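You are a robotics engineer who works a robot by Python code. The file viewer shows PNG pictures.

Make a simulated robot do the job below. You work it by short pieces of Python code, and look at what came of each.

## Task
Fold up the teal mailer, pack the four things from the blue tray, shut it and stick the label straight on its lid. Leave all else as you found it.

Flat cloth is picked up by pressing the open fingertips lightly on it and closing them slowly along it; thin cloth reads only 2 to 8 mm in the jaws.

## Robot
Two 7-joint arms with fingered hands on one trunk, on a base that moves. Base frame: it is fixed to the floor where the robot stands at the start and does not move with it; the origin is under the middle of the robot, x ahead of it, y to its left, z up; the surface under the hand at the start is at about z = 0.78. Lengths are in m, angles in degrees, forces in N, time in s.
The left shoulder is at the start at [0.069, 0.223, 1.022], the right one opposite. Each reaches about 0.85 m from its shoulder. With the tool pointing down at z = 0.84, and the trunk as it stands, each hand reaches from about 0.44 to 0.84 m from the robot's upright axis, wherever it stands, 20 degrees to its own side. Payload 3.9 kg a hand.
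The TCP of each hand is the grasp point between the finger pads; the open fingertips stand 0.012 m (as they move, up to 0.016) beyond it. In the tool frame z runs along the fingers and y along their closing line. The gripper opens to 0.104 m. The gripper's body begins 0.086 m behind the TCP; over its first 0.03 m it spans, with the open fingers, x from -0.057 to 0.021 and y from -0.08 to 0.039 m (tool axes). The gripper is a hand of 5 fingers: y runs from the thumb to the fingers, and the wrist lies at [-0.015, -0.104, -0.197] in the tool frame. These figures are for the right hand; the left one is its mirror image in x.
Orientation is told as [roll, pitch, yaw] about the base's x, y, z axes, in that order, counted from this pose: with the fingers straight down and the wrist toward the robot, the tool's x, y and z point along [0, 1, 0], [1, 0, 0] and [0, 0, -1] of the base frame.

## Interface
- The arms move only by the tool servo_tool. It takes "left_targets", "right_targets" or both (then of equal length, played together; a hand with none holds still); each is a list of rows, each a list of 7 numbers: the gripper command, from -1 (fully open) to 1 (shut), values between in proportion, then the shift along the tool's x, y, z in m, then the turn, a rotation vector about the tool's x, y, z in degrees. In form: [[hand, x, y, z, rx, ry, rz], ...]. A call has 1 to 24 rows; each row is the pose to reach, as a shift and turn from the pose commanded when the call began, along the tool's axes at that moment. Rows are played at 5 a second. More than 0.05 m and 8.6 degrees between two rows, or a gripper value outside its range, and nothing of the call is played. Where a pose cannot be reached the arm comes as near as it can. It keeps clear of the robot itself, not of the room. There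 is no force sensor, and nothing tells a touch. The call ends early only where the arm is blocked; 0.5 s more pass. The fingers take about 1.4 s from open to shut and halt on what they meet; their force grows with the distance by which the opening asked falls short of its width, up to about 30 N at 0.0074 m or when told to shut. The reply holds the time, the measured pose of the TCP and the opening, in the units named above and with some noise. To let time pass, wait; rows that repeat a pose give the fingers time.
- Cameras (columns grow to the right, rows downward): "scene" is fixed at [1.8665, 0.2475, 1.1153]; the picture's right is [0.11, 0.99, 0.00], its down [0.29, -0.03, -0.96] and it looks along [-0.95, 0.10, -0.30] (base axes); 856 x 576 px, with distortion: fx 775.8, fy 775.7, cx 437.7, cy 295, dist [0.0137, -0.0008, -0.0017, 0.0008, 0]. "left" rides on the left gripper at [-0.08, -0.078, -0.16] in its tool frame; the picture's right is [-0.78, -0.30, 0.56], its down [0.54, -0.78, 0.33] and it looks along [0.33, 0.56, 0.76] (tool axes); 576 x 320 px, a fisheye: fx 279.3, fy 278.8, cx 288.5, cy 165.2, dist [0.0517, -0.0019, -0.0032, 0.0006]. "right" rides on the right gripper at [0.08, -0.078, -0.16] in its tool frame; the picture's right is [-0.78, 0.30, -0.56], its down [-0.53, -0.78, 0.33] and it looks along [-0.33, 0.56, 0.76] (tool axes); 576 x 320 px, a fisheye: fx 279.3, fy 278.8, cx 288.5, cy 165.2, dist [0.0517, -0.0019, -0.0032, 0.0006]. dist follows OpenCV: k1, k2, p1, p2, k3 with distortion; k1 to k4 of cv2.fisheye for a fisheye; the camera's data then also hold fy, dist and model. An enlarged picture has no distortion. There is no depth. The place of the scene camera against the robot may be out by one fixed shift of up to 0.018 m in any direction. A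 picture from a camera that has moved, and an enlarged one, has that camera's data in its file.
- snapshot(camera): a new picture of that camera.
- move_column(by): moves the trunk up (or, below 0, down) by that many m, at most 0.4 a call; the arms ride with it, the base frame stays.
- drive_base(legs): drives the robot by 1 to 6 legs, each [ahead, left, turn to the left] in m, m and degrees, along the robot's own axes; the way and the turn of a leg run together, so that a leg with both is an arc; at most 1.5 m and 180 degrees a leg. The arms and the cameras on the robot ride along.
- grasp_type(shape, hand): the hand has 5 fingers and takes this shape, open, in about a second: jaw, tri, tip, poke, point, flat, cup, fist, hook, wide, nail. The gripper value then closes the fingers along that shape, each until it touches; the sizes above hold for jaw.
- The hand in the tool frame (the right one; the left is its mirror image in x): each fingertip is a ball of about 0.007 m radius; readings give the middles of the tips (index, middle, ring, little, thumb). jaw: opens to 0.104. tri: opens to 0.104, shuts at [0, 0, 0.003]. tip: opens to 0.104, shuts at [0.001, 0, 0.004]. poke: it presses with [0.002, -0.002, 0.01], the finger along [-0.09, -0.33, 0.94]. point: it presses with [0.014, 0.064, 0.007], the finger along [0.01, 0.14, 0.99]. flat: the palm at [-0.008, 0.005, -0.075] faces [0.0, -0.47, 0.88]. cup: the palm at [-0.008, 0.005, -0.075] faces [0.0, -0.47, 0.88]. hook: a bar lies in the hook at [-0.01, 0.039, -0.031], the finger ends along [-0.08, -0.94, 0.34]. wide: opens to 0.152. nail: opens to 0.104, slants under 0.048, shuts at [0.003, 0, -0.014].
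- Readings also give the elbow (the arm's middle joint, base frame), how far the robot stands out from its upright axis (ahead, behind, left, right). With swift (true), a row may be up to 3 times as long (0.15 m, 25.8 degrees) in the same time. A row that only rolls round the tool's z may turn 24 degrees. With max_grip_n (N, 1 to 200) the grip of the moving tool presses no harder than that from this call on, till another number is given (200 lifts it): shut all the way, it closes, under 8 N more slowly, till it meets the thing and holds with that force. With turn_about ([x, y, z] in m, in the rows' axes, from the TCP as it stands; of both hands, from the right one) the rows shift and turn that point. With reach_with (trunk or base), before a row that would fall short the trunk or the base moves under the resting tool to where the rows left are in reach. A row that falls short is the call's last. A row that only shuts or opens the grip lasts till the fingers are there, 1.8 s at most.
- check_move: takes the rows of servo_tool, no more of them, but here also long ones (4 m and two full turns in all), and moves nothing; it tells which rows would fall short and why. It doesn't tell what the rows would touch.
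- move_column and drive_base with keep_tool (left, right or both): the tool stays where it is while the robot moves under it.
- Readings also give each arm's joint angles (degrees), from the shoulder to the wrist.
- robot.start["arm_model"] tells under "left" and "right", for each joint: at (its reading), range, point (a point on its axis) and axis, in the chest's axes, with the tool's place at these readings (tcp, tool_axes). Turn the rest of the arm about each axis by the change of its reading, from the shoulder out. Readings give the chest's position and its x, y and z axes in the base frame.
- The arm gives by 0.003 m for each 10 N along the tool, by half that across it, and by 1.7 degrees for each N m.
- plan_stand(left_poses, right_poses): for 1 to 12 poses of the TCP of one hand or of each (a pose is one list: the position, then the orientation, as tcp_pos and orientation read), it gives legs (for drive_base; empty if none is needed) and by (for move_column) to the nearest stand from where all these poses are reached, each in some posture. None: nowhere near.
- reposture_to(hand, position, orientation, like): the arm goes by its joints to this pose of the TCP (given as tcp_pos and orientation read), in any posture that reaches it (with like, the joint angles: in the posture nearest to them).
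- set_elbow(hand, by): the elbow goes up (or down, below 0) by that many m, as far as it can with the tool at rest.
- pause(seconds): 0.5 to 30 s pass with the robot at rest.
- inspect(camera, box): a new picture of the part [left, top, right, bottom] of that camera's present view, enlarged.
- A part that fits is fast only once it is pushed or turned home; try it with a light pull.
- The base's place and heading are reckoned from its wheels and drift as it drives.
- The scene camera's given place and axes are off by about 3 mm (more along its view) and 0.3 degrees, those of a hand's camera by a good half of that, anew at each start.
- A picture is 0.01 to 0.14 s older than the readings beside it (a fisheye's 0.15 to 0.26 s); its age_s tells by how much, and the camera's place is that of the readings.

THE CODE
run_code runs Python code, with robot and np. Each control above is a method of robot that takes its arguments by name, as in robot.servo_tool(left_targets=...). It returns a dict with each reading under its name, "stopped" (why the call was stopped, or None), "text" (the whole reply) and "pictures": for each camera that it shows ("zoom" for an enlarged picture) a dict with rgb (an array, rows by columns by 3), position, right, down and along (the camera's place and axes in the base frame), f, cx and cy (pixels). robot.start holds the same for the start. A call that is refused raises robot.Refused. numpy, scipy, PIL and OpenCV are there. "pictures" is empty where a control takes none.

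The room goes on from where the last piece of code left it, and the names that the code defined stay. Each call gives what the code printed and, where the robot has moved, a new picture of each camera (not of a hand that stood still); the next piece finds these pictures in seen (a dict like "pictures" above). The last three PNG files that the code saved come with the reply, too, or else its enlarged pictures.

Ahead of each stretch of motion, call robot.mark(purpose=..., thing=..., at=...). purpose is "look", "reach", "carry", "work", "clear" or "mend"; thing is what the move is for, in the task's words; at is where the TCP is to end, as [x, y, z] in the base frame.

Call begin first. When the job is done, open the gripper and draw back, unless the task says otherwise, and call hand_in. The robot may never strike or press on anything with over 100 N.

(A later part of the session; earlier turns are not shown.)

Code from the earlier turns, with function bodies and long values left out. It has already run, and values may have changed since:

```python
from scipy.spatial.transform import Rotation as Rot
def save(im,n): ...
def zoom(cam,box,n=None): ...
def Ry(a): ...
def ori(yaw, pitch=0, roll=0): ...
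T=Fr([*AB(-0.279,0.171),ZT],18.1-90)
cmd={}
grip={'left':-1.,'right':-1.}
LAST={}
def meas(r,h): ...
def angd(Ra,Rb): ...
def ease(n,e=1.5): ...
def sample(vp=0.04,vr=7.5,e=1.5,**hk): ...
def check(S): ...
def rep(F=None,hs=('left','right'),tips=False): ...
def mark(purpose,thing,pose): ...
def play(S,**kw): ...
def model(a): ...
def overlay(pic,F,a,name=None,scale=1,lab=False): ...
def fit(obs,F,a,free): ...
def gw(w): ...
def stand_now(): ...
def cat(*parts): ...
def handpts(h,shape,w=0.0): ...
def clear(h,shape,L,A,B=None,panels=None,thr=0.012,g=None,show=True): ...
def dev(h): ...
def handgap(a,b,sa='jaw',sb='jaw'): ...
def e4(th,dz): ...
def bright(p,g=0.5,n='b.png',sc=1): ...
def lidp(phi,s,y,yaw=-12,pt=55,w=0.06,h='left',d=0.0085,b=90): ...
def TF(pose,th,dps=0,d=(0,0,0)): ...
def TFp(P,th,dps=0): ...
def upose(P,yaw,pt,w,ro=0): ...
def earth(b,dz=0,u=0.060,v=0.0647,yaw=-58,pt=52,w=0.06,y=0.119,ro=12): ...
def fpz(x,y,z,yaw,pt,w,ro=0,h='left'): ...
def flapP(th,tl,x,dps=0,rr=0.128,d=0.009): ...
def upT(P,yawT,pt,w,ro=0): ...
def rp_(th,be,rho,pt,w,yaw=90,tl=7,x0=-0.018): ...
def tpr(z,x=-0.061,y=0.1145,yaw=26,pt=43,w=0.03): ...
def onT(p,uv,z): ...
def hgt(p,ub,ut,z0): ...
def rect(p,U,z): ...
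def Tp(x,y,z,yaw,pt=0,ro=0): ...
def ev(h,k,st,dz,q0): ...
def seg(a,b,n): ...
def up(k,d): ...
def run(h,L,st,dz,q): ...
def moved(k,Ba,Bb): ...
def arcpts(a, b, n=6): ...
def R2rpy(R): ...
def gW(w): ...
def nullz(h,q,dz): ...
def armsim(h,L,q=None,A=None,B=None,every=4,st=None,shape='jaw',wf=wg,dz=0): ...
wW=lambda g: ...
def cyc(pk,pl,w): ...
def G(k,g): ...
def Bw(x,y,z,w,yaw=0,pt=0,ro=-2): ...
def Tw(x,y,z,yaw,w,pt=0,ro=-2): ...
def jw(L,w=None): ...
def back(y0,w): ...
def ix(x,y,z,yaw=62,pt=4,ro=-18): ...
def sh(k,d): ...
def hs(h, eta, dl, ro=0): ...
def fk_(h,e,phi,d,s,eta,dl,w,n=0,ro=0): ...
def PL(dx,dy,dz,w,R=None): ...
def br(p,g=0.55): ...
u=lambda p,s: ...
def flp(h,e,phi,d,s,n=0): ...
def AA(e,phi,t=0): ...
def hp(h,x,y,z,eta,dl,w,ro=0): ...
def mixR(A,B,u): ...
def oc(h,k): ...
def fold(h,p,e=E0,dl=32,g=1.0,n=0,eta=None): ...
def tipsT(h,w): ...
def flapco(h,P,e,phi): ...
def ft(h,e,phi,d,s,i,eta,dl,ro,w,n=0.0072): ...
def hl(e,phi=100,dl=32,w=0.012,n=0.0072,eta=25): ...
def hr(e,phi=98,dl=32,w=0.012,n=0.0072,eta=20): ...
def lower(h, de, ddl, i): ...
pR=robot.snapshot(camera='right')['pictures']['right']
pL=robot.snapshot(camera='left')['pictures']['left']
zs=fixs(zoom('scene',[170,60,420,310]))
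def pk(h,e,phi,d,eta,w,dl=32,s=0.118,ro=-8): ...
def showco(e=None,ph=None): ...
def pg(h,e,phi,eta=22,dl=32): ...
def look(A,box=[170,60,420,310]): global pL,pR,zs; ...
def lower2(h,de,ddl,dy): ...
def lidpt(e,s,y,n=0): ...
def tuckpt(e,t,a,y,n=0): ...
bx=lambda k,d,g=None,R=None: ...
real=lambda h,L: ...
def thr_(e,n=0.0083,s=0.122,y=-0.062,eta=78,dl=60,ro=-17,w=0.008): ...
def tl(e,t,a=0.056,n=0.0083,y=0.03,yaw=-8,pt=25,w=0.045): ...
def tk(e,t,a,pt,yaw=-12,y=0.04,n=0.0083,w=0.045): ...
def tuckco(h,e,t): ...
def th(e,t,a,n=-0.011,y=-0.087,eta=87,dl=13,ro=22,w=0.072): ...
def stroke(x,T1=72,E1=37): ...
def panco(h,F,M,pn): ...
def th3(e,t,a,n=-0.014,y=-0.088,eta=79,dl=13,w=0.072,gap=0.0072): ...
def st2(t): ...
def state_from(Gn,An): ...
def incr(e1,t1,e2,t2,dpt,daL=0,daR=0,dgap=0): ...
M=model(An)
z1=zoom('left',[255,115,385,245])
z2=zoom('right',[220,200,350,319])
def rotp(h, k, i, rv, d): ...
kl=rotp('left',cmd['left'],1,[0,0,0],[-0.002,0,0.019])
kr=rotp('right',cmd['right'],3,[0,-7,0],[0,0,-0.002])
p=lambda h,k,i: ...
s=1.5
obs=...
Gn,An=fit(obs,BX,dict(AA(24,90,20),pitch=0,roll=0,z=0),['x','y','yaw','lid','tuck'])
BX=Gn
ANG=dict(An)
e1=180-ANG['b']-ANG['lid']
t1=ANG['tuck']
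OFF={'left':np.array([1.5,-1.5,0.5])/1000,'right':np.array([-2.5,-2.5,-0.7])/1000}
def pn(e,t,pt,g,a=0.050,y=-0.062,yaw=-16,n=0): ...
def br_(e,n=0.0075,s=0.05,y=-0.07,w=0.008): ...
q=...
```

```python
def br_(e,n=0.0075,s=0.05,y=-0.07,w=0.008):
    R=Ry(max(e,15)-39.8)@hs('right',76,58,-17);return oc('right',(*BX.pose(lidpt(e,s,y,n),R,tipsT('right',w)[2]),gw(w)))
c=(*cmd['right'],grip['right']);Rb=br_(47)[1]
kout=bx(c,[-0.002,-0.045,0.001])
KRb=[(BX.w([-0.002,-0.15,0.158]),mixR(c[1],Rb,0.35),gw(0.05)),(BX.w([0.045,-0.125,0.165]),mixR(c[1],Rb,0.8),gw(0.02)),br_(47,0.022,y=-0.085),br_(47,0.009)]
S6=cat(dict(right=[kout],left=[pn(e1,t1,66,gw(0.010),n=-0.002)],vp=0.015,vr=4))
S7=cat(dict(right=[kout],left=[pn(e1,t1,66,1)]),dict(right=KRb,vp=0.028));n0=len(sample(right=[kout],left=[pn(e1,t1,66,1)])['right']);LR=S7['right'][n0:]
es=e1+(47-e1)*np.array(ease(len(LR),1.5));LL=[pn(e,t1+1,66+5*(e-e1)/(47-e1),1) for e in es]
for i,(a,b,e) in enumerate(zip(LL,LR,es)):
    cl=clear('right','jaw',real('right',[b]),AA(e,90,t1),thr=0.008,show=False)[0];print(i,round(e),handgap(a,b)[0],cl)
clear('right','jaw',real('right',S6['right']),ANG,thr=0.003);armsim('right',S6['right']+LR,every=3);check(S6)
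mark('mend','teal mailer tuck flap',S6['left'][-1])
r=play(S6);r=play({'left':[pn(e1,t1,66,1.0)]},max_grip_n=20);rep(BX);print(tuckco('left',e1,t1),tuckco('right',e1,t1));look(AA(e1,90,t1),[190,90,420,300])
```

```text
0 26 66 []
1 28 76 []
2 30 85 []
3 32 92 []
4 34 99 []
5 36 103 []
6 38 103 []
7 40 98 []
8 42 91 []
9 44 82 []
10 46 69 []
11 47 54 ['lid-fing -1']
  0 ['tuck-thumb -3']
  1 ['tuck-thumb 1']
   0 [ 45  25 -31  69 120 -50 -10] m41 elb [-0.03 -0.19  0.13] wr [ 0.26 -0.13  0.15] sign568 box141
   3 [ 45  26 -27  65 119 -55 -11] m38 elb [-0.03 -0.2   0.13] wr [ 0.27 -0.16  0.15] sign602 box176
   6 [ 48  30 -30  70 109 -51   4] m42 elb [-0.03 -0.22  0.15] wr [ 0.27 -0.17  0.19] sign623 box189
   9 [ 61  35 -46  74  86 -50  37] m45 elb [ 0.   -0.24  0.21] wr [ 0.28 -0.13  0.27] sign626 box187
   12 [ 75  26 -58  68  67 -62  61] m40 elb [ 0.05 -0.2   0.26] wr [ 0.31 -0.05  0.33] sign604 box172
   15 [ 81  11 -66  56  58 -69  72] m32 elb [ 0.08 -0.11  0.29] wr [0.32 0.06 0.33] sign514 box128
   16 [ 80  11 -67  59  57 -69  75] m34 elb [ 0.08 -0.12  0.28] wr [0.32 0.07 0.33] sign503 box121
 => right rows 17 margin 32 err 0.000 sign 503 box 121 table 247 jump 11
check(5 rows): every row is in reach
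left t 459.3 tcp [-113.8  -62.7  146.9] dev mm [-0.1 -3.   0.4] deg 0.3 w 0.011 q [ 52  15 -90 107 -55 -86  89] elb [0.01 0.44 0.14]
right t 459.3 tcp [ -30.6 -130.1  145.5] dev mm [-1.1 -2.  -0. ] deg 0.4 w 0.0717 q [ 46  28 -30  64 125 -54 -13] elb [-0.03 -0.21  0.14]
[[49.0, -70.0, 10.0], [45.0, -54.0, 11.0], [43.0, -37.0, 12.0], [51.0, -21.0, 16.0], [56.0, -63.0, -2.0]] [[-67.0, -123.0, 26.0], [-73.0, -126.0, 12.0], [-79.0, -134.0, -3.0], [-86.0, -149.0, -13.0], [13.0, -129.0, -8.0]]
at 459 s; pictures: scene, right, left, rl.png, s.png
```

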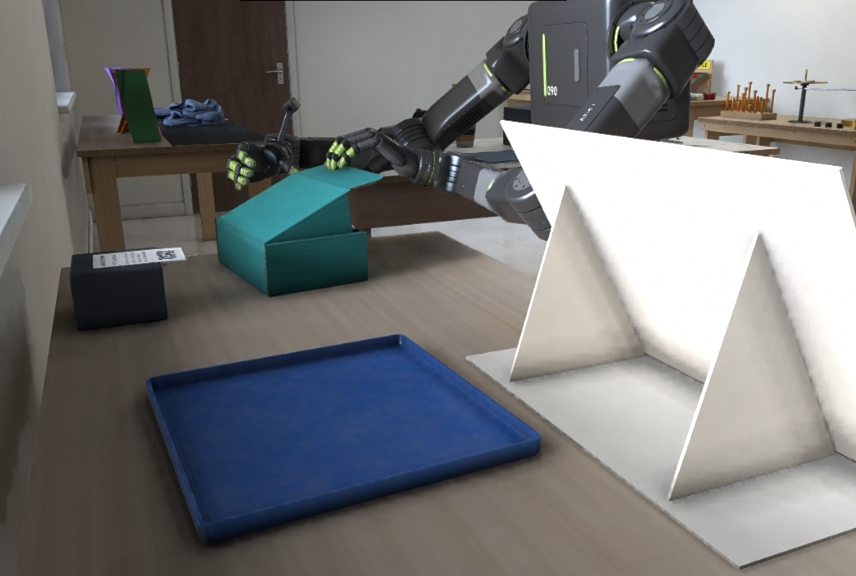

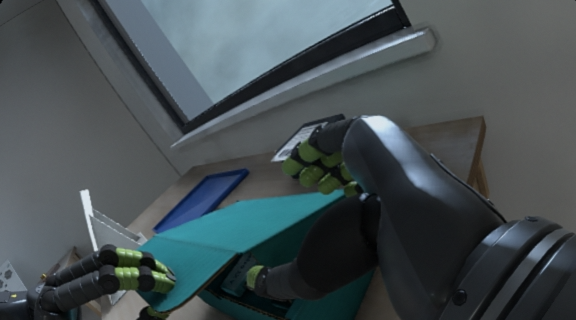

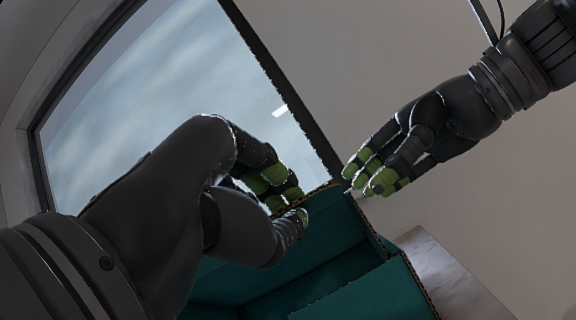

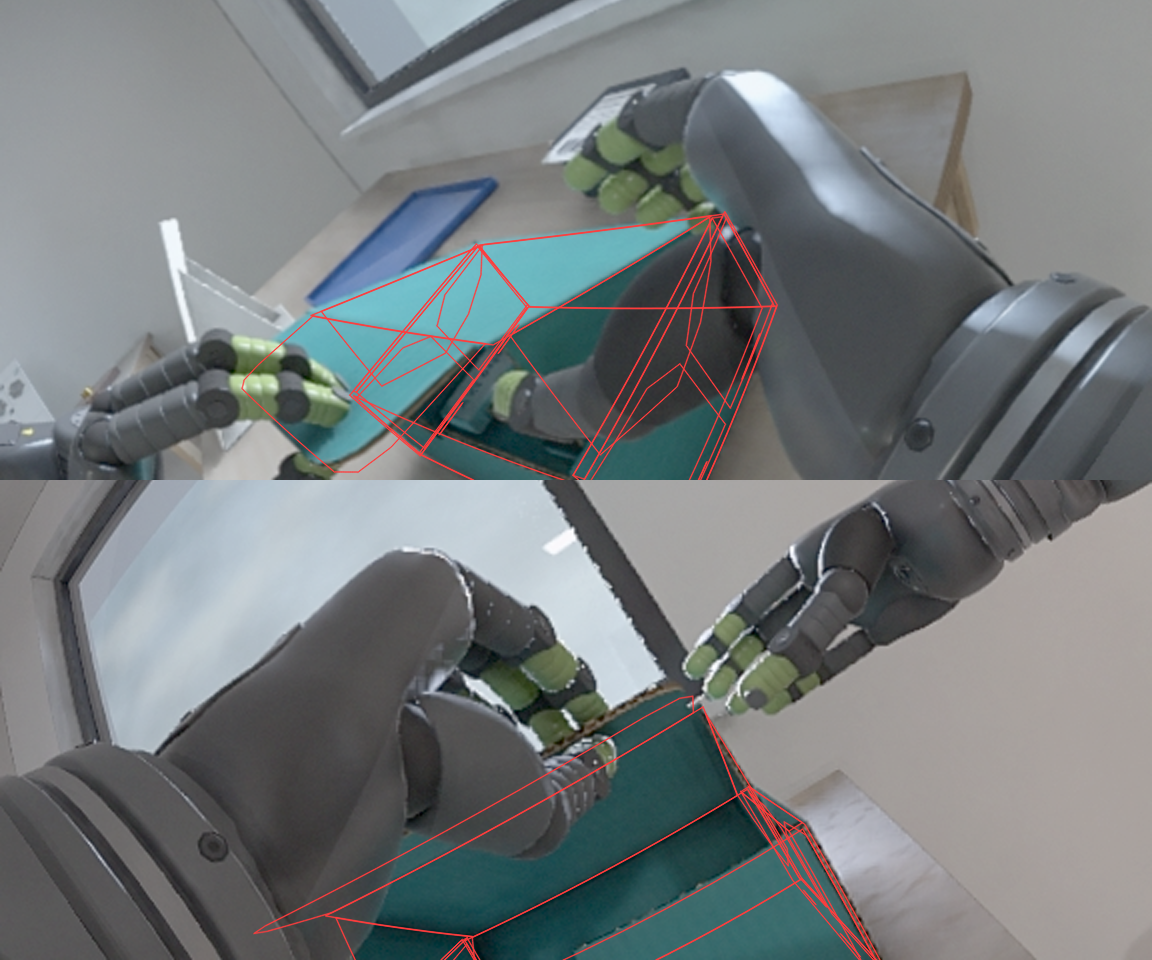

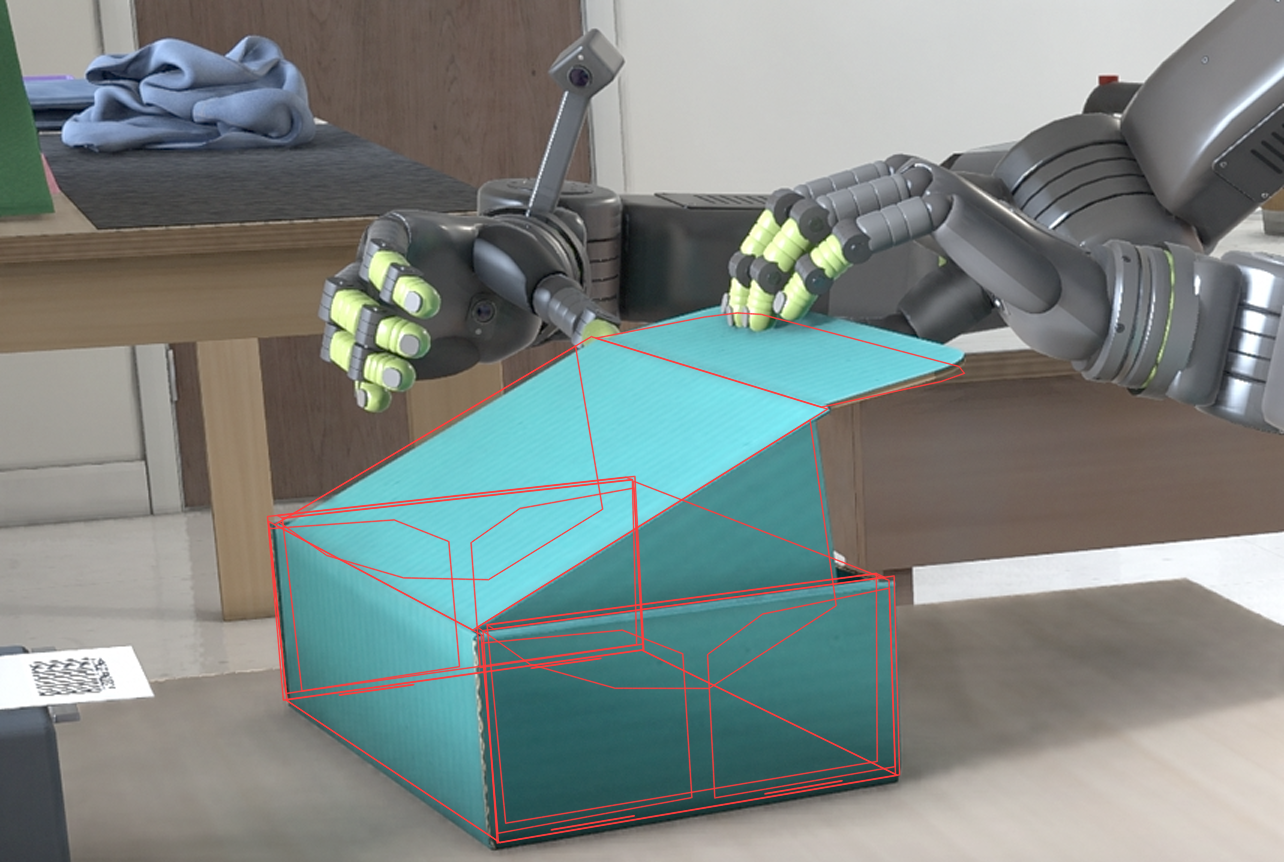

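```python
LL=[pn(e,t1-2+4*(e-e1)/(47-e1),66+15*(e-e1)/(47-e1),1,n=0.001) for e in es]
q=armsim('left',LL,every=0);armsim('left',[pn(47-3*x,21+51*x,81+2*x,1) for x in np.linspace(0,1,6)],q=q,every=5)
S={'left':LL,'right':LR};check(S)
mark('work','teal mailer lid',LL[-1])
r=play(S);rep(BX);print(tuckco('left',47,21))
def lidco(h,e):
    p,R=meas(LAST,h);o=lidpt(e,0,0)
    return (np.array([[(q-o)@(lidpt(e,*a)-o) for a in ((1,0,0),(0,1,0),(0,0,1))] for q in BX.l(p+np.array(LAST[h+'_fingertips'])@R.T)])*1000).round(0).tolist()
print(lidco('right',47));look(AA(47,90,21),[190,90,420,300])
```

```text
=> left rows 12 margin 30 err 0.000 sign 163 box 99 table 68 jump 1
   0 [ 49  15 -79 101 -71 -74  93] m37 elb [0.   0.44 0.13] wr [0.07 0.15 0.14] sign165 box100
   5 [ 43  13 -80  93 -81 -74 102] m36 elb [-0.02  0.44  0.1 ] wr [0.06 0.15 0.08] sign175 box118
 => left rows 6 margin 36 err 0.000 sign 165 box 100 table 34 jump 2
check(12 rows): every row is in reach
left t 462.9 tcp [-73.7 -59.3 211.6] dev mm [ 0.2  0.4 -0.1] deg 0.3 w 0.0067 q [ 59  16 -90 101 -64 -83  96] elb [0.04 0.45 0.17]
right t 462.9 tcp [ 59.6 -45.1 134.3] dev mm [-0.4 -3.3 -0.8] deg 0.4 w 0.0084 q [ 84  14 -74  60  63 -65  77] elb [ 0.08 -0.13  0.3 ]
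[[54.0, -67.0, 10.0], [51.0, -50.0, 11.0], [50.0, -33.0, 11.0], [57.0, -16.0, 11.0], [55.0, -60.0, -3.0]]
[[46.0, -44.0, 31.0], [46.0, -57.0, 21.0], [49.0, -70.0, 11.0], [55.0, -88.0, 9.0], [64.0, -38.0, 17.0]]
at 463 s; pictures: scene, right, left, rl.png, s.png
```

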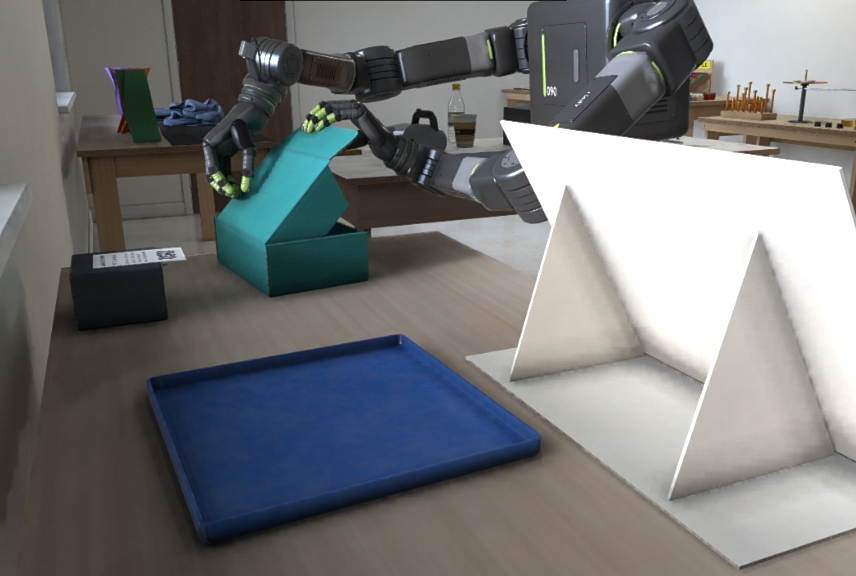

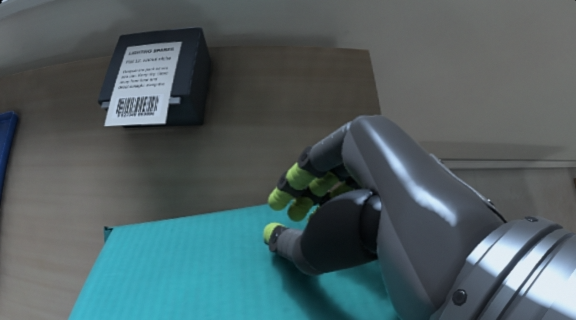

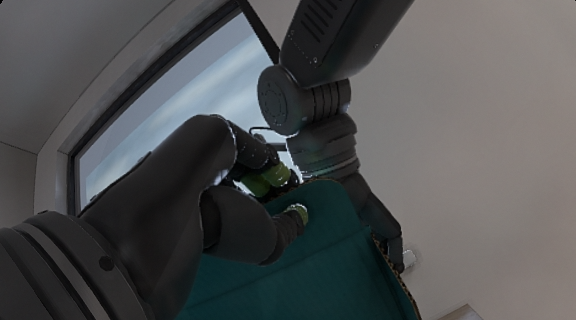

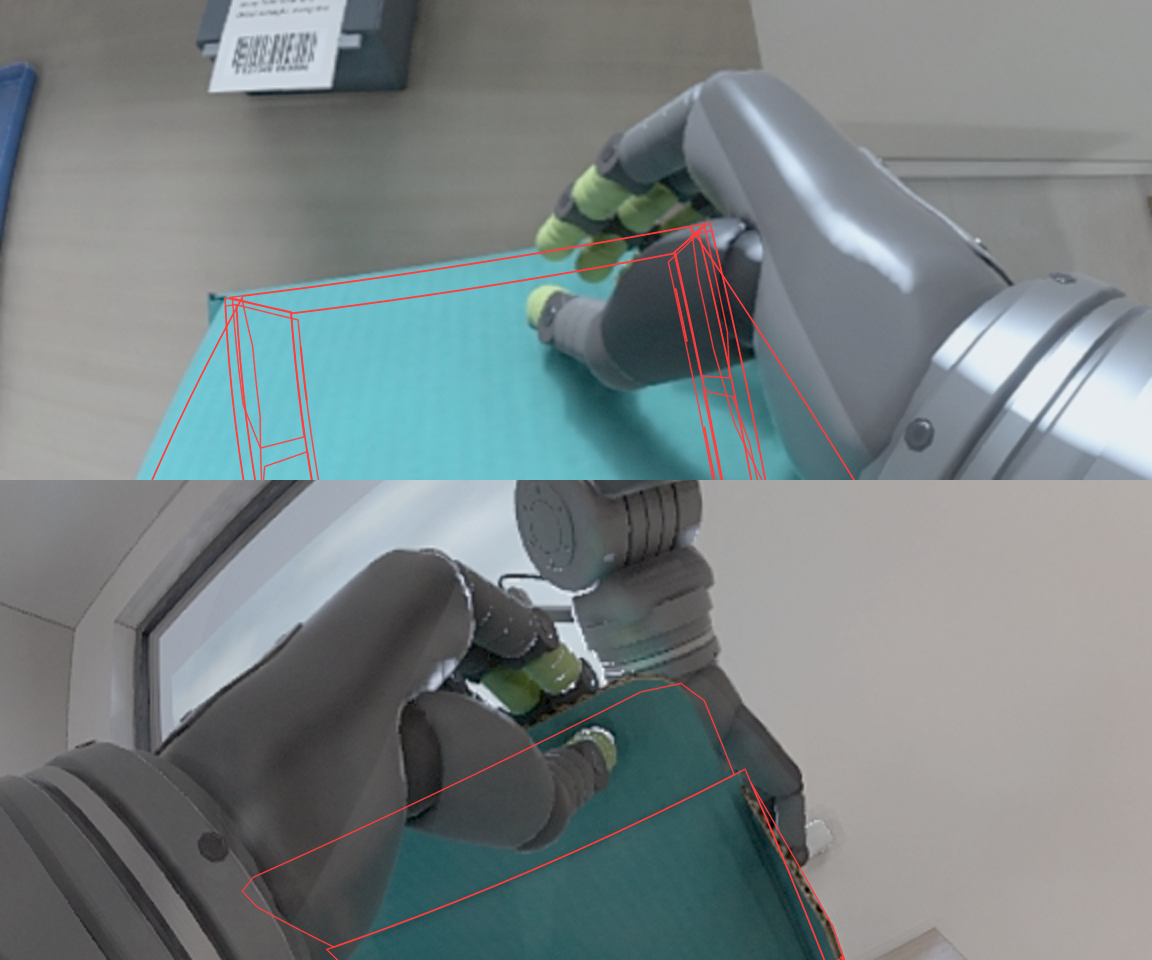

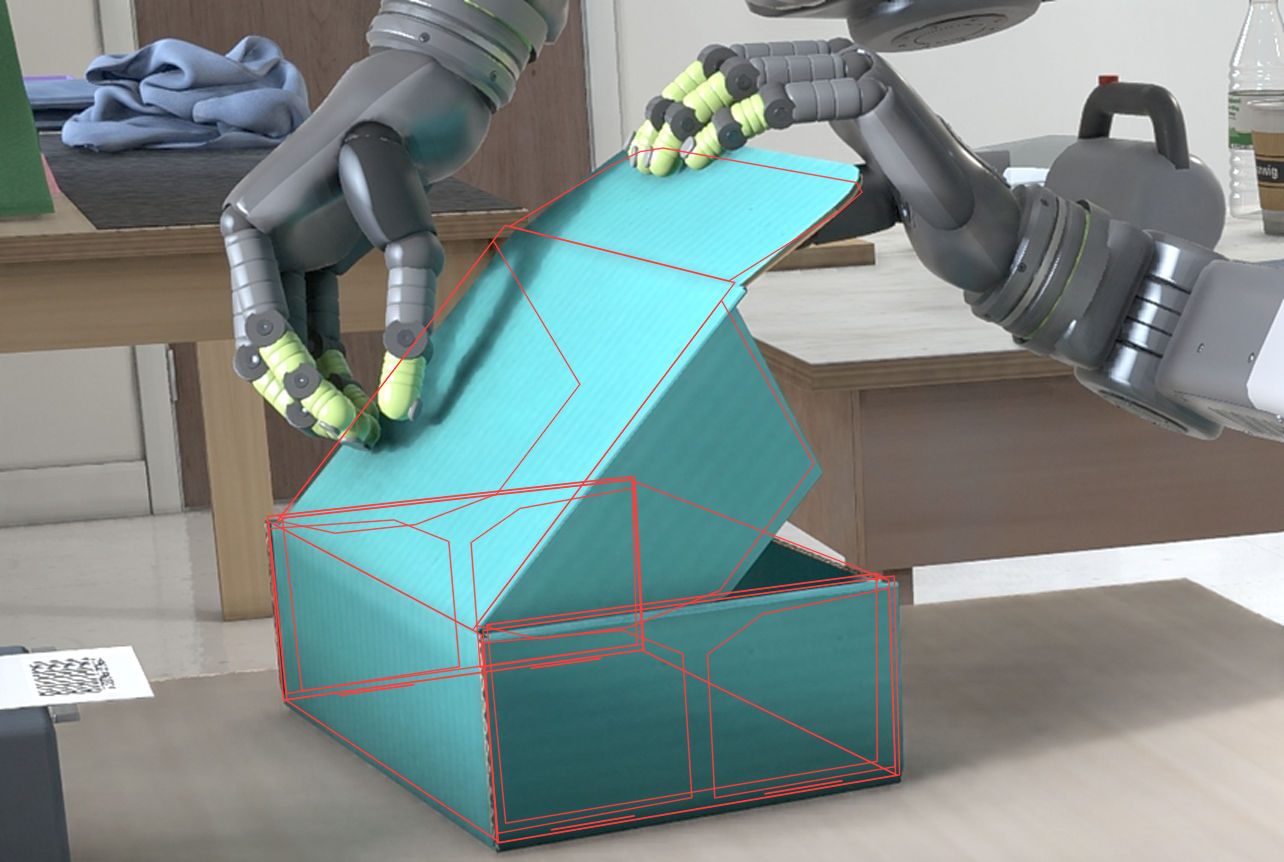

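```python
zLab7=zoom('right',[90,20,220,140])
s=1.5
obs=[(zs,u((497,850),s),'sl',0),(zs,u((481,637),s),'sl',1),(zs,u((898,584),s),'sl',2),(zs,u((901,778),s),'sl',3),(zs,u((268,523),s),'sr',2),(zs,u((284,702),s),'sr',3),(zs,u((746,290),s),'lid',2),(zs,u((820,230),s),'tuck',(6,7)),(zs,u((800,154),s),'tuck',(3,4)),(zs,u((460,290),s),'lid',(0,1)),(pL,u((745,451),2),'lid',1),(pR,u((211,456),2),'sl',1),(pR,u((450,421),2),'b',(1,2))]
Gn,An=fit(obs,BX,AA(46,90,16),['x','y','yaw','lid','tuck'])
BX=Gn;ANG=dict(An);e1=180-ANG['b']-ANG['lid'];t1=ANG['tuck'];print(e1,t1,tuckco('left',e1,t1),lidco('right',e1))
def drive_tuck(e1,t1,e2,t2,dpt=0):
    p,R=meas(LAST,'left');F=np.array(LAST['left_fingertips']);tip=0.5*F[4]+0.25*F[0]+0.25*F[1]
    o=tuckpt(e1,t1,0,0);a,y,n=[(BX.l(p+R@tip)-o)@(tuckpt(e1,t1,*v)-o) for v in ((1,0,0),(0,1,0),(0,0,1))]
    d=tuckpt(e2,t2,a,y,n)-tuckpt(e1,t1,a,y,n);Rc=cmd['left'][1];Rn=BX.R@Ry(-dpt)@BX.R.T@Rc
    return (cmd['left'][0]+Rc@tip+BX.R@d-Rn@tip,Rn,grip['left'])
nn=lidpt(e1,0,0,1)-lidpt(e1,0,0);gapR=min(x[2] for x in lidco('right',e1))/1000-0.007;print(gapR)
xs=ease(9,1.5);cR=(*cmd['right'],grip['right'])
S={'left':[(*cmd['left'],grip['left'])]+[drive_tuck(e1,t1,e1-3*x,t1+(66-t1)*x,3*x) for x in xs],'right':[bx(cR,-nn*(gapR+0.002))]+[bx(cR,-nn*(gapR+0.002+0.006*min(1,1.5*x))) for x in xs]}
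print(((S['left'][-1][0]-cmd['left'][0])@BX.R*1000).round(1))
mark('work','teal mailer tuck flap',S['left'][-1])
r=play(S);rep(BX);print(tuckco('left',e1-3,66),lidco('right',e1-3));look(AA(e1-3,90,66),[190,90,420,300])
```

```text
fit {'x': 1.6, 'y': 4.2, 'yaw': 0.2, 'lid': 0.4, 'tuck': -4.2} -> {'lid': 45.3, 'tuck': 11.8} T [0.3375 0.1857] 10.1 res [ 0.6 -1.4  1.1 -1.4 -0.7 -2.3  0.2 -0.4 -0.8 -1.8 -0.9  0.3 -0.7  0.2
  2.7  2.   1.3 -2.6  3.2  2.3  0.2 -1. ]
45.57295205937661 11.814915548828644 [[56.0, -71.0, 6.0], [52.0, -54.0, 7.0], [52.0, -37.0, 7.0], [59.0, -20.0, 6.0], [54.0, -64.0, -7.0]] [[47.0, -48.0, 31.0], [47.0, -61.0, 20.0], [50.0, -75.0, 11.0], [56.0, -93.0, 9.0], [65.0, -42.0, 18.0]]
0.001999999999999999
[ -9.6   0.  -57.6]
left t 465.2 tcp [-89.2 -64.9 157.2] dev mm [-3.9 -1.3  3.1] deg 0.4 w 0.0067 q [ 54  14 -95  93 -73 -86 104] elb [0.02 0.44 0.14]
right t 465.2 tcp [ 51.9 -48.9 130.6] dev mm [ 0.8 -2.7  2.5] deg 0.3 w 0.0083 q [ 84  15 -76  63  64 -65  78] elb [ 0.08 -0.13  0.3 ]
[[55.0, -73.0, 11.0], [50.0, -55.0, 7.0], [47.0, -39.0, 6.0], [55.0, -23.0, 11.0], [61.0, -66.0, 0.0]] [[47.0, -47.0, 27.0], [47.0, -61.0, 16.0], [52.0, -74.0, 7.0], [58.0, -92.0, 4.0], [66.0, -41.0, 14.0]]
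at 465 s; pictures: scene, right, left, rl.png, s.png
```

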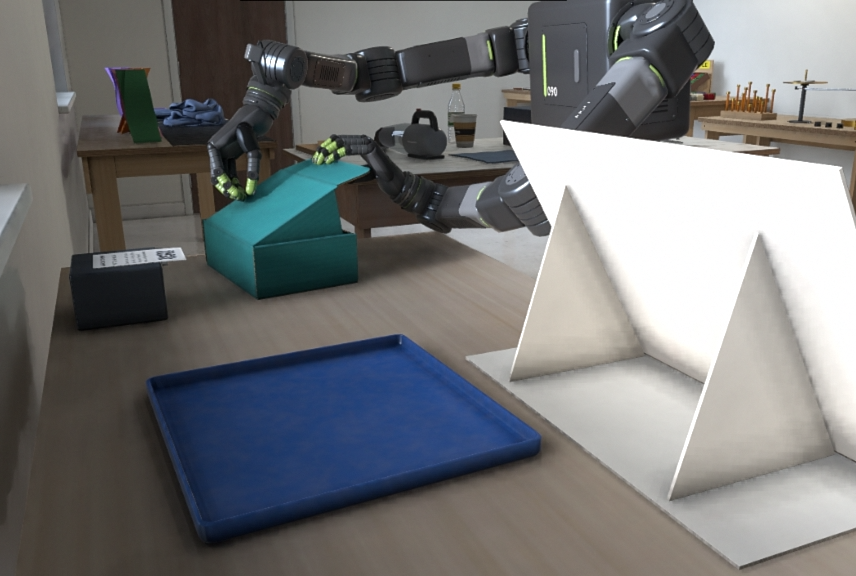

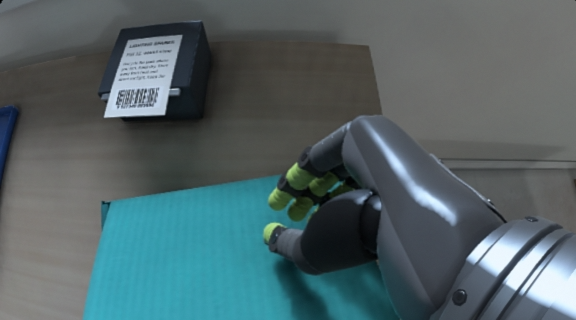

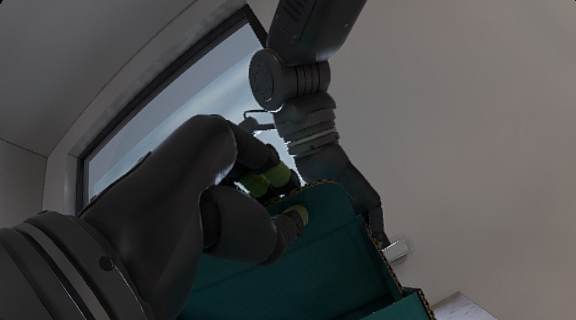

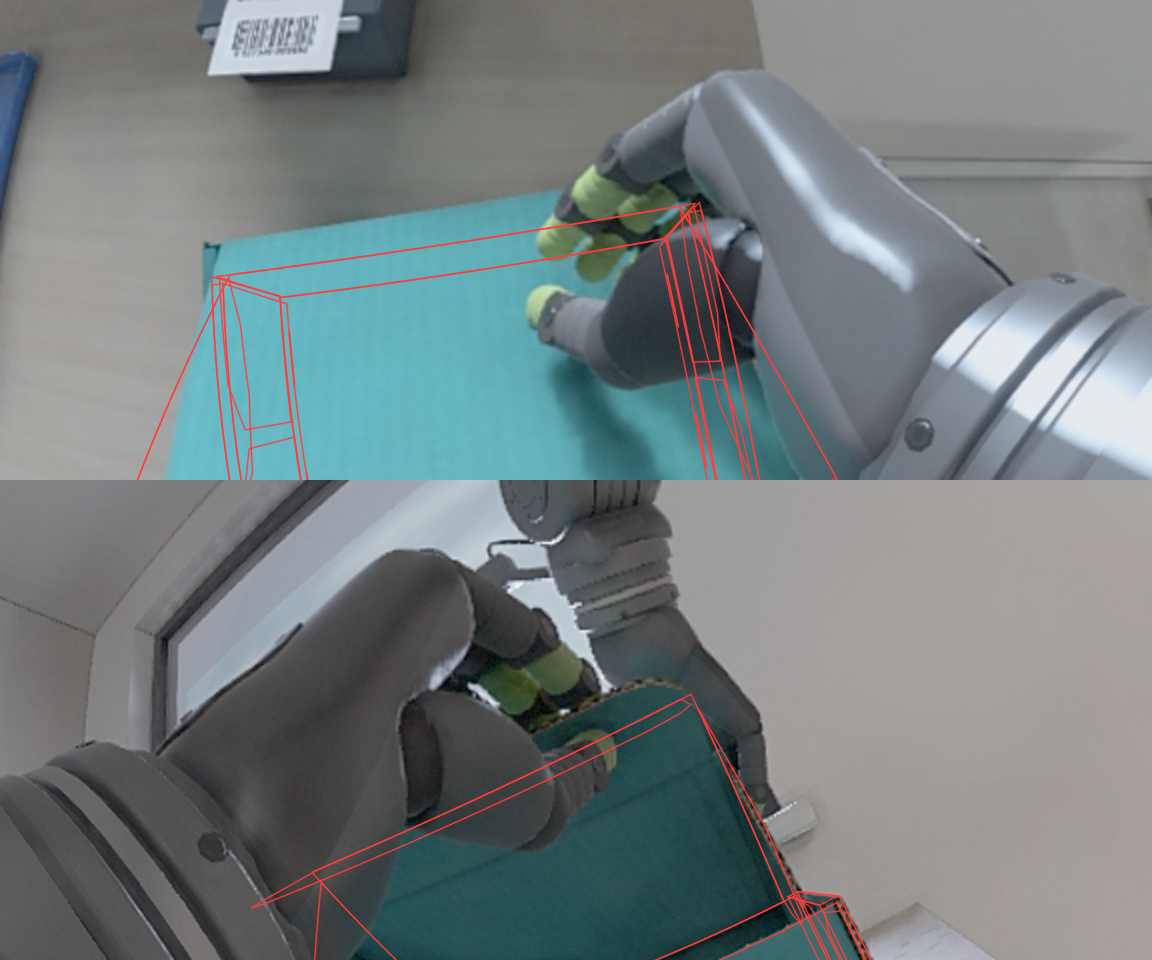

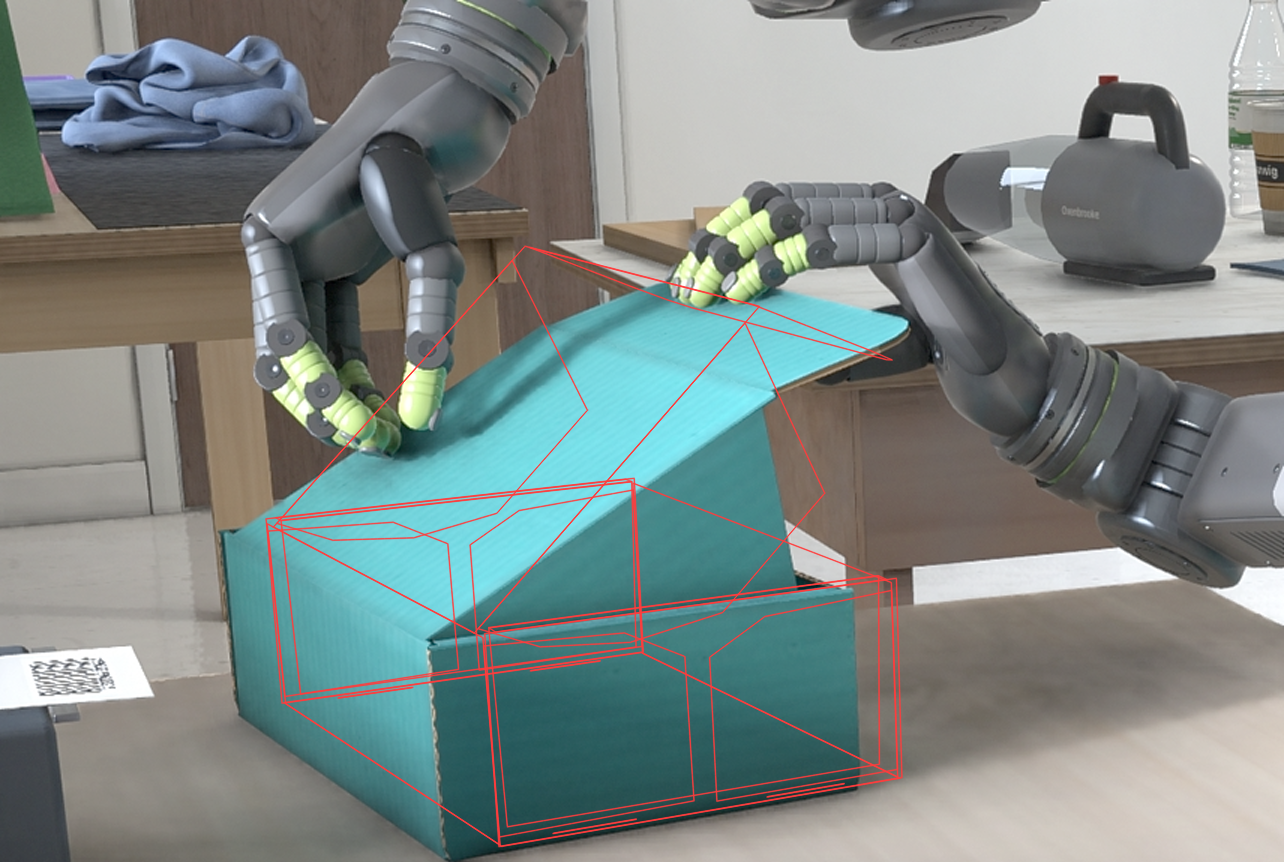

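```python
s=1.5
obs=[(zs,u((449,860),s),'sl',0),(zs,u((430,646),s),'sl',1),(zs,u((852,592),s),'sl',2),(zs,u((859,787),s),'sl',3),(zs,u((220,533),s),'sr',2),(zs,u((238,714),s),'sr',3),(zs,u((776,394),s),'lid',2),(zs,u((850,362),s),'tuck',(6,7)),(zs,u((840,302),s),'tuck',(3,4)),(zs,u((300,484),s),'lid',(0,1)),(pL,u((733,440),2),'lid',1),(pR,u((205,404),2),'sl',1),(pR,u((450,365),2),'b',(1,2))]
Gn,An=fit(obs,BX,AA(28,90,13),['x','y','yaw','lid','tuck'])
BX=Gn;ANG=dict(An);e1=180-ANG['b']-ANG['lid'];t1=ANG['tuck'];print(e1,t1,tuckco('left',e1,t1),lidco('right',e1))
OFF['right']=np.array([-0.5,-3,-0.5])/1000
def bk(rho,dl=50,eta=78,x=0.0885,y=-0.072,z=0.066,w=0.012,F=None):
    F=F or BX;R=Ry(rho)@hs('right',eta,dl,-17);p,Rw=F.pose([x,y,z],R,tipsT('right',w)[2]);return (p-BX.R@OFF['right'],Rw,gw(w))
q=np.array(LAST['right_joint angles']);B2=BX.sub(-0.065,0,-4)
for F,e,rho,dl,w in ((BX,e1,0,50,0.012),(BX,e1,-8,50,0.025),(BX,e1,5,45,0.02),(B2,55,15,50,0.012),(B2,55,22,50,0.02),(B2,55,25,45,0.025),(B2,55,30,45,0.02)):
    k=bk(rho,dl,w=w,F=F);q1,e_,m,sg,W=ev('right',k,stand_now(),0,q)
    P=F.l(k[0]+BX.R@OFF['right']+tipsT('right',w)@k[1].T);print(round(e),rho,dl,w,q1.round(),m.round(),e_.round(4),(P*1000).round().astype(int).tolist());clear('right','jaw',real('right',[k]),AA(e,90,14),B=F,thr=0.005)
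```

```text
fit {'x': 18.9, 'y': 0.8, 'yaw': 0.4, 'lid': 0.9, 'tuck': -4.8} -> {'lid': 63.9, 'tuck': 8.2} T [0.356  0.1899] 10.5 res [ 0.6 -1.5  1.7 -1.9  0.3 -3.   0.1 -0.9 -0.6 -3.4 -1.1 -1.6  0.5  2.2
  0.5  0.3  0.  -3.5 -0.8  1.4 -1.7  1.2]
27.053852161611275 8.222684337093662 [[55.0, -73.0, 5.0], [49.0, -55.0, 5.0], [46.0, -39.0, 7.0], [55.0, -23.0, 5.0], [52.0, -67.0, -7.0]] [[55.0, -49.0, 30.0], [59.0, -62.0, 19.0], [65.0, -75.0, 12.0], [73.0, -93.0, 11.0], [77.0, -42.0, 23.0]]
27 0 50 0.012 [ 77.   8. -72.  43.  67. -45.  63.] 23.0 0.0 [[103, -47, 85], [96, -58, 74], [89, -72, 66], [81, -90, 67], [77, -41, 86]]
  0 ['b-fing -8', 'ebr-fing 3', 'lid-fing -6', 'dr-fing -2', 'sr-fing 2', 'rr-fing 2', 'ir-fing 2']
27 -8 50 0.025 [ 74.  14. -74.  56.  56. -38.  75.] 32.0 0.0 [[100, -47, 87], [94, -58, 74], [89, -72, 66], [81, -90, 66], [63, -35, 85]]
  0 ['b-fing -8', 'ebr-fing 2', 'lid-thumb -8', 'dr-fing -4', 'sr-fing -1', 'rr-fing -1', 'ir-fing -1']
27 5 45 0.02 [ 78.   6. -68.  38.  74. -48.  58.] 20.0 0.0 [[104, -49, 86], [96, -59, 74], [89, -72, 66], [81, -90, 65], [72, -39, 92]]
  0 ['b-fing -8', 'ebr-fing 1', 'lid-fing -5', 'dr-fing -2', 'sr-fing 0', 'rr-fing 2', 'ir-fing 2']
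55 15 50 0.012 [ 78.  14. -73.  57.  69. -62.  77.] 33.0 0.0 [[107, -47, 80], [97, -58, 71], [88, -72, 66], [81, -90, 68], [83, -41, 89]]
  0 ['b-fing -8', 'lid-fing -5', 'dr-fing 1', 'sr-fing 5', 'rr-fing 5', 'ir-fing 5']
55 22 50 0.02 [ 81.   9. -73.  46.  75. -68.  71.] 26.0 0.0 [[109, -47, 78], [98, -58, 70], [88, -72, 66], [82, -90, 69], [80, -37, 93]]
  0 ['b-fing -8', 'lid-fing -5', 'dr-fing 2']
55 25 45 0.025 [ 80.  10. -71.  45.  78. -68.  71.] 25.0 0.0 [[110, -49, 79], [99, -59, 71], [88, -72, 66], [81, -90, 68], [78, -37, 99]]
  0 ['b-fing -8', 'ebr-fing 4', 'lid-fing -4', 'dr-fing 1', 'sr-fing 4', 'rr-fing 5', 'ir-fing 5']
55 30 45 0.02 [ 83.   4. -70.  31.  81. -72.  64.] 15.0 0.0 [[111, -49, 77], [99, -59, 70], [88, -72, 66], [81, -90, 69], [84, -39, 97]]
  0 ['b-fing -8', 'ebr-fing 5', 'lid-fing -4', 'dr-fing 2']
at 465 s; pictures: none, as the robot has not moved
```

```python
def bk(rho,F,x=0.0885,y=-0.055,z=0.063,dl=58,eta=76,g=1.0):
    R=Ry(rho)@hs('right',eta,dl,-17);p,Rw=F.pose([x,y,z],R,tipsT('right',0)[4]);return (p-BX.R@OFF['right'],Rw,g)
q=np.array(LAST['right_joint angles'])
for F,e,rho in ((BX,e1,-3),(BX,e1,3),(B2,e1,8),(B2,55,8),(B2,55,14),(B2,55,20)):
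    k=bk(rho,F);q1,e_,m,sg,W=ev('right',k,stand_now(),0,q)
    P=F.l(k[0]+BX.R@OFF['right']+tipsT('right',0)@k[1].T);print(round(e),rho,q1.round(),m.round(),e_.round(4),(P*1000).round().astype(int).tolist());clear('right','jaw',real('right',[k]),AA(e,90,14),B=F,thr=0.03,panels=('b','lid','tuck','dr'))
    P,r_,nm=handpts('right','jaw',0);Pt=T.l(k[0]+P@k[1].T);print('    max T x',(Pt[:,0]+r_).max().round(3),'y',Pt[Pt[:,0].argmax(),1].round(3))
def pnF(F,e,t,pt,a=0.0525,y=-0.064,yaw=-16.4): return (*F.pose(tuckpt(e,t,a,y,0),ori(yaw,pt),np.array([0,0,0.003])),1.0)
q=np.array(LAST['left_joint angles'])
for e,t,pt in ((e1,8,80),(55,14,70),(55,45,80),(55,70,86),(55,92,90),(45,100,75),(32,105,60)):
    k=pnF(B2,e,t,pt);print(e,t,pt,'lag',90-e+t-pt,handgap(k,bk(14,B2)));q=armsim('left',[k]*3,q=q,B=B2,A=AA(e,90,t),every=0);print('    ',q.round());clear('left','jaw',[k],AA(e,90,t),B=B2,thr=0.015)
```

```text
27 -3 [ 78.   6. -76.  42.  59. -44.  69.] 22.0 0.0 [[104, -57, 64], [96, -69, 54], [89, -83, 49], [80, -101, 51], [88, -55, 63]]
  0 ['b-fing -8', 'lid-thumb -9', 'dr-fing 5']
    max T x 0.497 y 0.127
27 3 [ 80.   1. -74.  30.  66. -49.  60.] 14.0 0.0 [[104, -57, 63], [95, -69, 54], [87, -83, 49], [79, -101, 52], [88, -55, 63]]
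  0 ['b-fing -9', 'lid-thumb -7', 'dr-fing 5']
    max T x 0.501 y 0.128
27 8 [ 78.  16. -78.  62.  59. -60.  83.] 36.0 0.0 [[104, -57, 61], [94, -69, 53], [86, -83, 49], [78, -101, 53], [88, -55, 63]]
  0 ['b-fing -8', 'lid-thumb -6', 'dr-fing 5']
    max T x 0.435 y 0.107
55 8 [ 78.  16. -78.  62.  59. -60.  83.] 36.0 0.0 [[104, -57, 61], [94, -69, 53], [86, -83, 49], [78, -101, 53], [88, -55, 63]]
  0 ['b-fing -8', 'lid-thumb -7', 'tuck-wrist 1', 'dr-wrist 0']
    max T x 0.435 y 0.107
55 14 [ 79.  12. -77.  54.  65. -64.  77.] 31.0 0.0 [[103, -57, 60], [93, -69, 53], [84, -83, 49], [77, -101, 54], [88, -55, 63]]
  0 ['b-fing -8', 'lid-thumb -5', 'tuck-wrist 17', 'dr-fing 6']
    max T x 0.438 y 0.108
55 20 [ 81.   7. -77.  44.  70. -69.  71.] 24.0 0.0 [[103, -57, 58], [92, -69, 52], [83, -83, 50], [76, -101, 56], [88, -55, 63]]
  0 ['b-fing -8', 'lid-thumb -3', 'dr-fing 5']
    max T x 0.442 y 0.108
27.053852161611275 8 80 lag -9.053852161611275 (117, 'fing', 'wrist')
 => left rows 3 margin 27 err 0.000 sign 155 box 132 table 50 jump 15
     [ 47.  17. -93. 108. -75. -85.  94.]
  0 ['tuck-fing -2']
55 14 70 lag -21 (37, 'fing', 'wrist')
 => left rows 3 margin 28 err 0.000 sign 147 box 148 table 91 jump 25
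     [ 54.  18. -79. 115. -51. -78.  80.]
  0 ['tuck-fing -3']
55 45 80 lag 0 (56, 'fing', 'wrist')
 => left rows 3 margin 35 err 0.000 sign 151 box 139 table 65 jump 18
     [ 48.  18. -82. 109. -70. -75.  91.]
  0 ['tuck-fing -2']
55 70 86 lag 19 (67, 'fing', 'wrist')
 => left rows 3 margin 38 err 0.000 sign 157 box 131 table 51 jump 10
     [ 45.  17. -83. 101. -82. -75. 100.]
  0 ['tuck-fing -3']
55 92 90 lag 37 (70, 'fing', 'wrist')
 => left rows 3 margin 38 err 0.000 sign 164 box 114 table 21 jump 7
     [ 43.  15. -83.  93. -89. -75. 107.]
  0 ['tuck-fing -6']
45 100 75 lag 70 (90, 'fing', 'wrist')
 => left rows 3 margin 39 err 0.000 sign 164 box 143 table 30 jump 14
     [ 38.  16. -78. 102. -75. -69.  95.]
  0 ['tuck-fing -7']
32 105 60 lag 103 (107, 'fing', 'thumb')
 => left rows 3 margin 36 err 0.000 sign 170 box 158 table 26 jump 16
     [ 35.  16. -73. 108. -59. -68.  82.]
  0 ['tuck-fing -8']
at 465 s; pictures: none, as the robot has not moved
```

```python
def nest(m,dip):
    m=np.array(m,float);m/=np.linalg.norm(m)
    zx=m[2];zc=np.sqrt(1-zx**2);z=np.array([zx,zc*np.cos(np.radians(dip)),-zc*np.sin(np.radians(dip))])
    return Rot.align_vectors([[1,0,0],z],[m,[0,0,1]])[0].as_matrix()
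TC=np.array([[0.006,0.007,0.004],[-0.011,0.007,0.004],[-0.027,0.008,0],[-0.042,0.01,-0.012],[0,-0.008,0.003]])
def bk2(F,m,dip,y=-0.058,z=0.066,gap=0.0):
    R=nest(m,dip);P=TC@R.T;o=np.array([0.0815+0.007+gap-P[:,0].min(),y-P[4,1],z-P[4,2]]);return (F.w(o)-BX.R@OFF['right'],F.R@R,1.0)
B2=BX.sub(-0.08,0,-4);print(T.l(B2.o))
q=np.array(LAST['right_joint angles'])
for m in ((0.465,0.762,-0.454),(0.36,0.86,-0.36),(0.28,0.92,-0.27)):
  for dip in (35,50,65):
    k=bk2(B2,m,dip);q1,e_,mg,sg,W=ev('right',k,stand_now(),0,q)
    P=B2.l(k[0]+BX.R@OFF['right']+TC@k[1].T);print(m,dip,q1.round(),mg.round(),e_.round(4),'rot %d'%angd(k[1],cmd['right'][1]),(P*1000).round().astype(int).tolist(),handgap(pnF(B2,55,14,70),k));clear('right','jaw',real('right',[k]),AA(55,90,14),B=B2,thr=0.03,panels=('lid','tuck'))
```

```text
[0.27733172 0.17522103 0.        ]
(0.465, 0.762, -0.454) 35 [ 81.  -2. -62.   6.  98. -76.  21.] -3.0 0.0175 rot 35 [[102, -53, 59], [94, -65, 50], [89, -78, 42], [89, -97, 38], [89, -58, 66]] (158, 'fing', 'wrist')
  0 ['lid-thumb 1']
(0.465, 0.762, -0.454) 50 [ 85.  -7. -69.   4.  89. -76.  28.] -4.0 0.0122 rot 27 [[102, -55, 58], [94, -69, 52], [89, -84, 48], [89, -103, 49], [89, -58, 66]] (129, 'fing', 'wrist')
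  0 ['lid-thumb 0']
(0.465, 0.762, -0.454) 65 [ 87. -11. -76.   4.  80. -78.  35.] -4.0 0.0121 rot 27 [[102, -57, 58], [94, -72, 55], [89, -88, 55], [89, -106, 62], [88, -58, 66]] (111, 'fing', 'wrist')
  0 ['lid-thumb 0']
(0.36, 0.86, -0.36) 35 [ 76.   5. -60.  21.  99. -68.  21.] 7.0 0.0 rot 33 [[103, -53, 62], [97, -64, 50], [94, -77, 41], [94, -96, 37], [89, -58, 66]] (147, 'fing', 'cam')
  0 ['lid-thumb -2']
(0.36, 0.86, -0.36) 50 [ 79.   6. -68.  31.  88. -68.  34.] 15.0 0.0 rot 24 [[103, -54, 61], [97, -67, 52], [94, -83, 47], [94, -102, 47], [89, -58, 66]] (115, 'fing', 'wrist')
  0 ['lid-thumb -1']
(0.36, 0.86, -0.36) 65 [ 83.   3. -76.  32.  78. -71.  43.] 16.0 0.0 rot 22 [[103, -55, 60], [97, -71, 55], [94, -87, 54], [94, -105, 59], [89, -58, 66]] (90, 'fing', 'wrist')
  0 ['lid-thumb -1']
(0.28, 0.92, -0.27) 35 [ 71.  13. -60.  39.  98. -59.  25.] 20.0 0.0 rot 32 [[104, -53, 64], [99, -63, 52], [96, -76, 42], [97, -95, 36], [89, -58, 66]] (127, 'fing', 'cam')
  0 ['lid-thumb -4']
(0.28, 0.92, -0.27) 50 [ 76.  13. -68.  45.  86. -61.  38.] 25.0 0.0 rot 22 [[104, -54, 63], [99, -67, 53], [96, -82, 47], [97, -101, 47], [88, -58, 66]] (104, 'fing', 'wrist')
  0 ['lid-thumb -2']
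(0.28, 0.92, -0.27) 65 [ 81.  10. -76.  47.  75. -65.  47.] 26.0 0.0 rot 20 [[104, -55, 62], [99, -70, 56], [96, -86, 54], [97, -105, 59], [88, -58, 66]] (73, 'fing', 'wrist')
  0 ['lid-thumb -2']
at 465 s; pictures: none, as the robot has not moved
```

```python
mB=(0.40,0.90,-0.18);B2=BX.sub(-0.075,0,-4)
kb=bk2(B2,mB,55,z=0.067,gap=0.001);P=B2.l(kb[0]+BX.R@OFF['right']+TC@kb[1].T);print((P*1000).round().astype(int).tolist(),angd(kb[1],cmd['right'][1]),ev('right',kb,stand_now(),0,np.array(LAST['right_joint angles']))[0].round(),handgap(pnF(B2,55,14,70),kb))
clear('right','jaw',real('right',[kb]),AA(55,90,14),B=B2,thr=0.03,panels=('lid','tuck'))
print(((kb[0]-cmd['right'][0])@BX.R*1000).round())
# left: keep the pinch point fixed on the tuck
p,R=meas(LAST,'left');F=np.array(LAST['left_fingertips']);tipL=0.5*F[4]+0.25*F[0]+0.25*F[1];o=tuckpt(e1,t1,0,0)
aL,yL,nL=[(BX.l(p+R@tipL)-o)@(tuckpt(e1,t1,*v)-o) for v in ((1,0,0),(0,1,0),(0,0,1))];print(aL,yL,nL,R2rpy(cmd['left'][1]),BX.yaw)
RL0=BX.R.T@cmd['left'][1];OFFL=np.array([0,-1,0])/1000
def pin(F,e,t,dpt): R=F.R@Ry(-dpt)@RL0;return (F.w(tuckpt(e,t,aL,yL,nL))-R@tipL-F.R@OFFL,R,1.0)
print(((pin(BX,e1,t1,0)[0]-cmd['left'][0])@BX.R*1000).round(1))
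xs=ease(8,1.5);Fs=[BX.sub(-0.075*x,0,-4*x) for x in xs]
LP=[pin(F,e1+1*x,t1+4*x,0) for F,x in zip(Fs,xs)]
c=(*cmd['right'],grip['right']);kup=(up(kb,0.045)[0]+BX.R@[0.006,0,0],mixR(c[1],kb[1],0.8),1.0)
RP=sample(right=[kup],vp=0.004)['right'];RP=[RP[int(round(x*(len(RP)-1)))] for x in xs]
for F,a,b in zip(Fs,LP,RP): print(clear('right','jaw',real('right',[b]),AA(e1,90,t1),B=F,thr=0.008,show=False)[0],handgap(a,b)[0])
armsim('left',LP,B=B2,every=7);check({'left':LP,'right':RP})
```

```text
[[105, -56, 63], [98, -70, 56], [94, -85, 51], [92, -104, 53], [90, -58, 67]] 12.272810551861893 [ 78.  14. -73.  52.  75. -60.  56.] (72, 'fing', 'wrist')
  0 ['lid-thumb -2']
[-14. -18. -61.]
0.051862243632809564 -0.06530064833761506 -0.0009924354728605897 [7.808834237925832, -83.82398754388309, -86.16818858301946] -61.805236755535596
[-4.  -0.3  3.1]
['lid-fing 0'] 84
['lid-fing 3'] 95
['lid-fing 5'] 106
['lid-fing 5'] 117
[] 129
[] 141
[] 152
[] 157
   0 [ 53  14 -94  94 -74 -86 103] m29 elb [0.02 0.44 0.14] wr [0.05 0.15 0.07] sign166 box83
   7 [ 42  16 -90 105 -84 -82  96] m32 elb [-0.03  0.45  0.1 ] wr [-0.02  0.15  0.07] sign162 box144
 => left rows 8 margin 29 err 0.000 sign 162 box 83 table 29 jump 1
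check(8 rows): every row is in reach
at 465 s; pictures: scene
```

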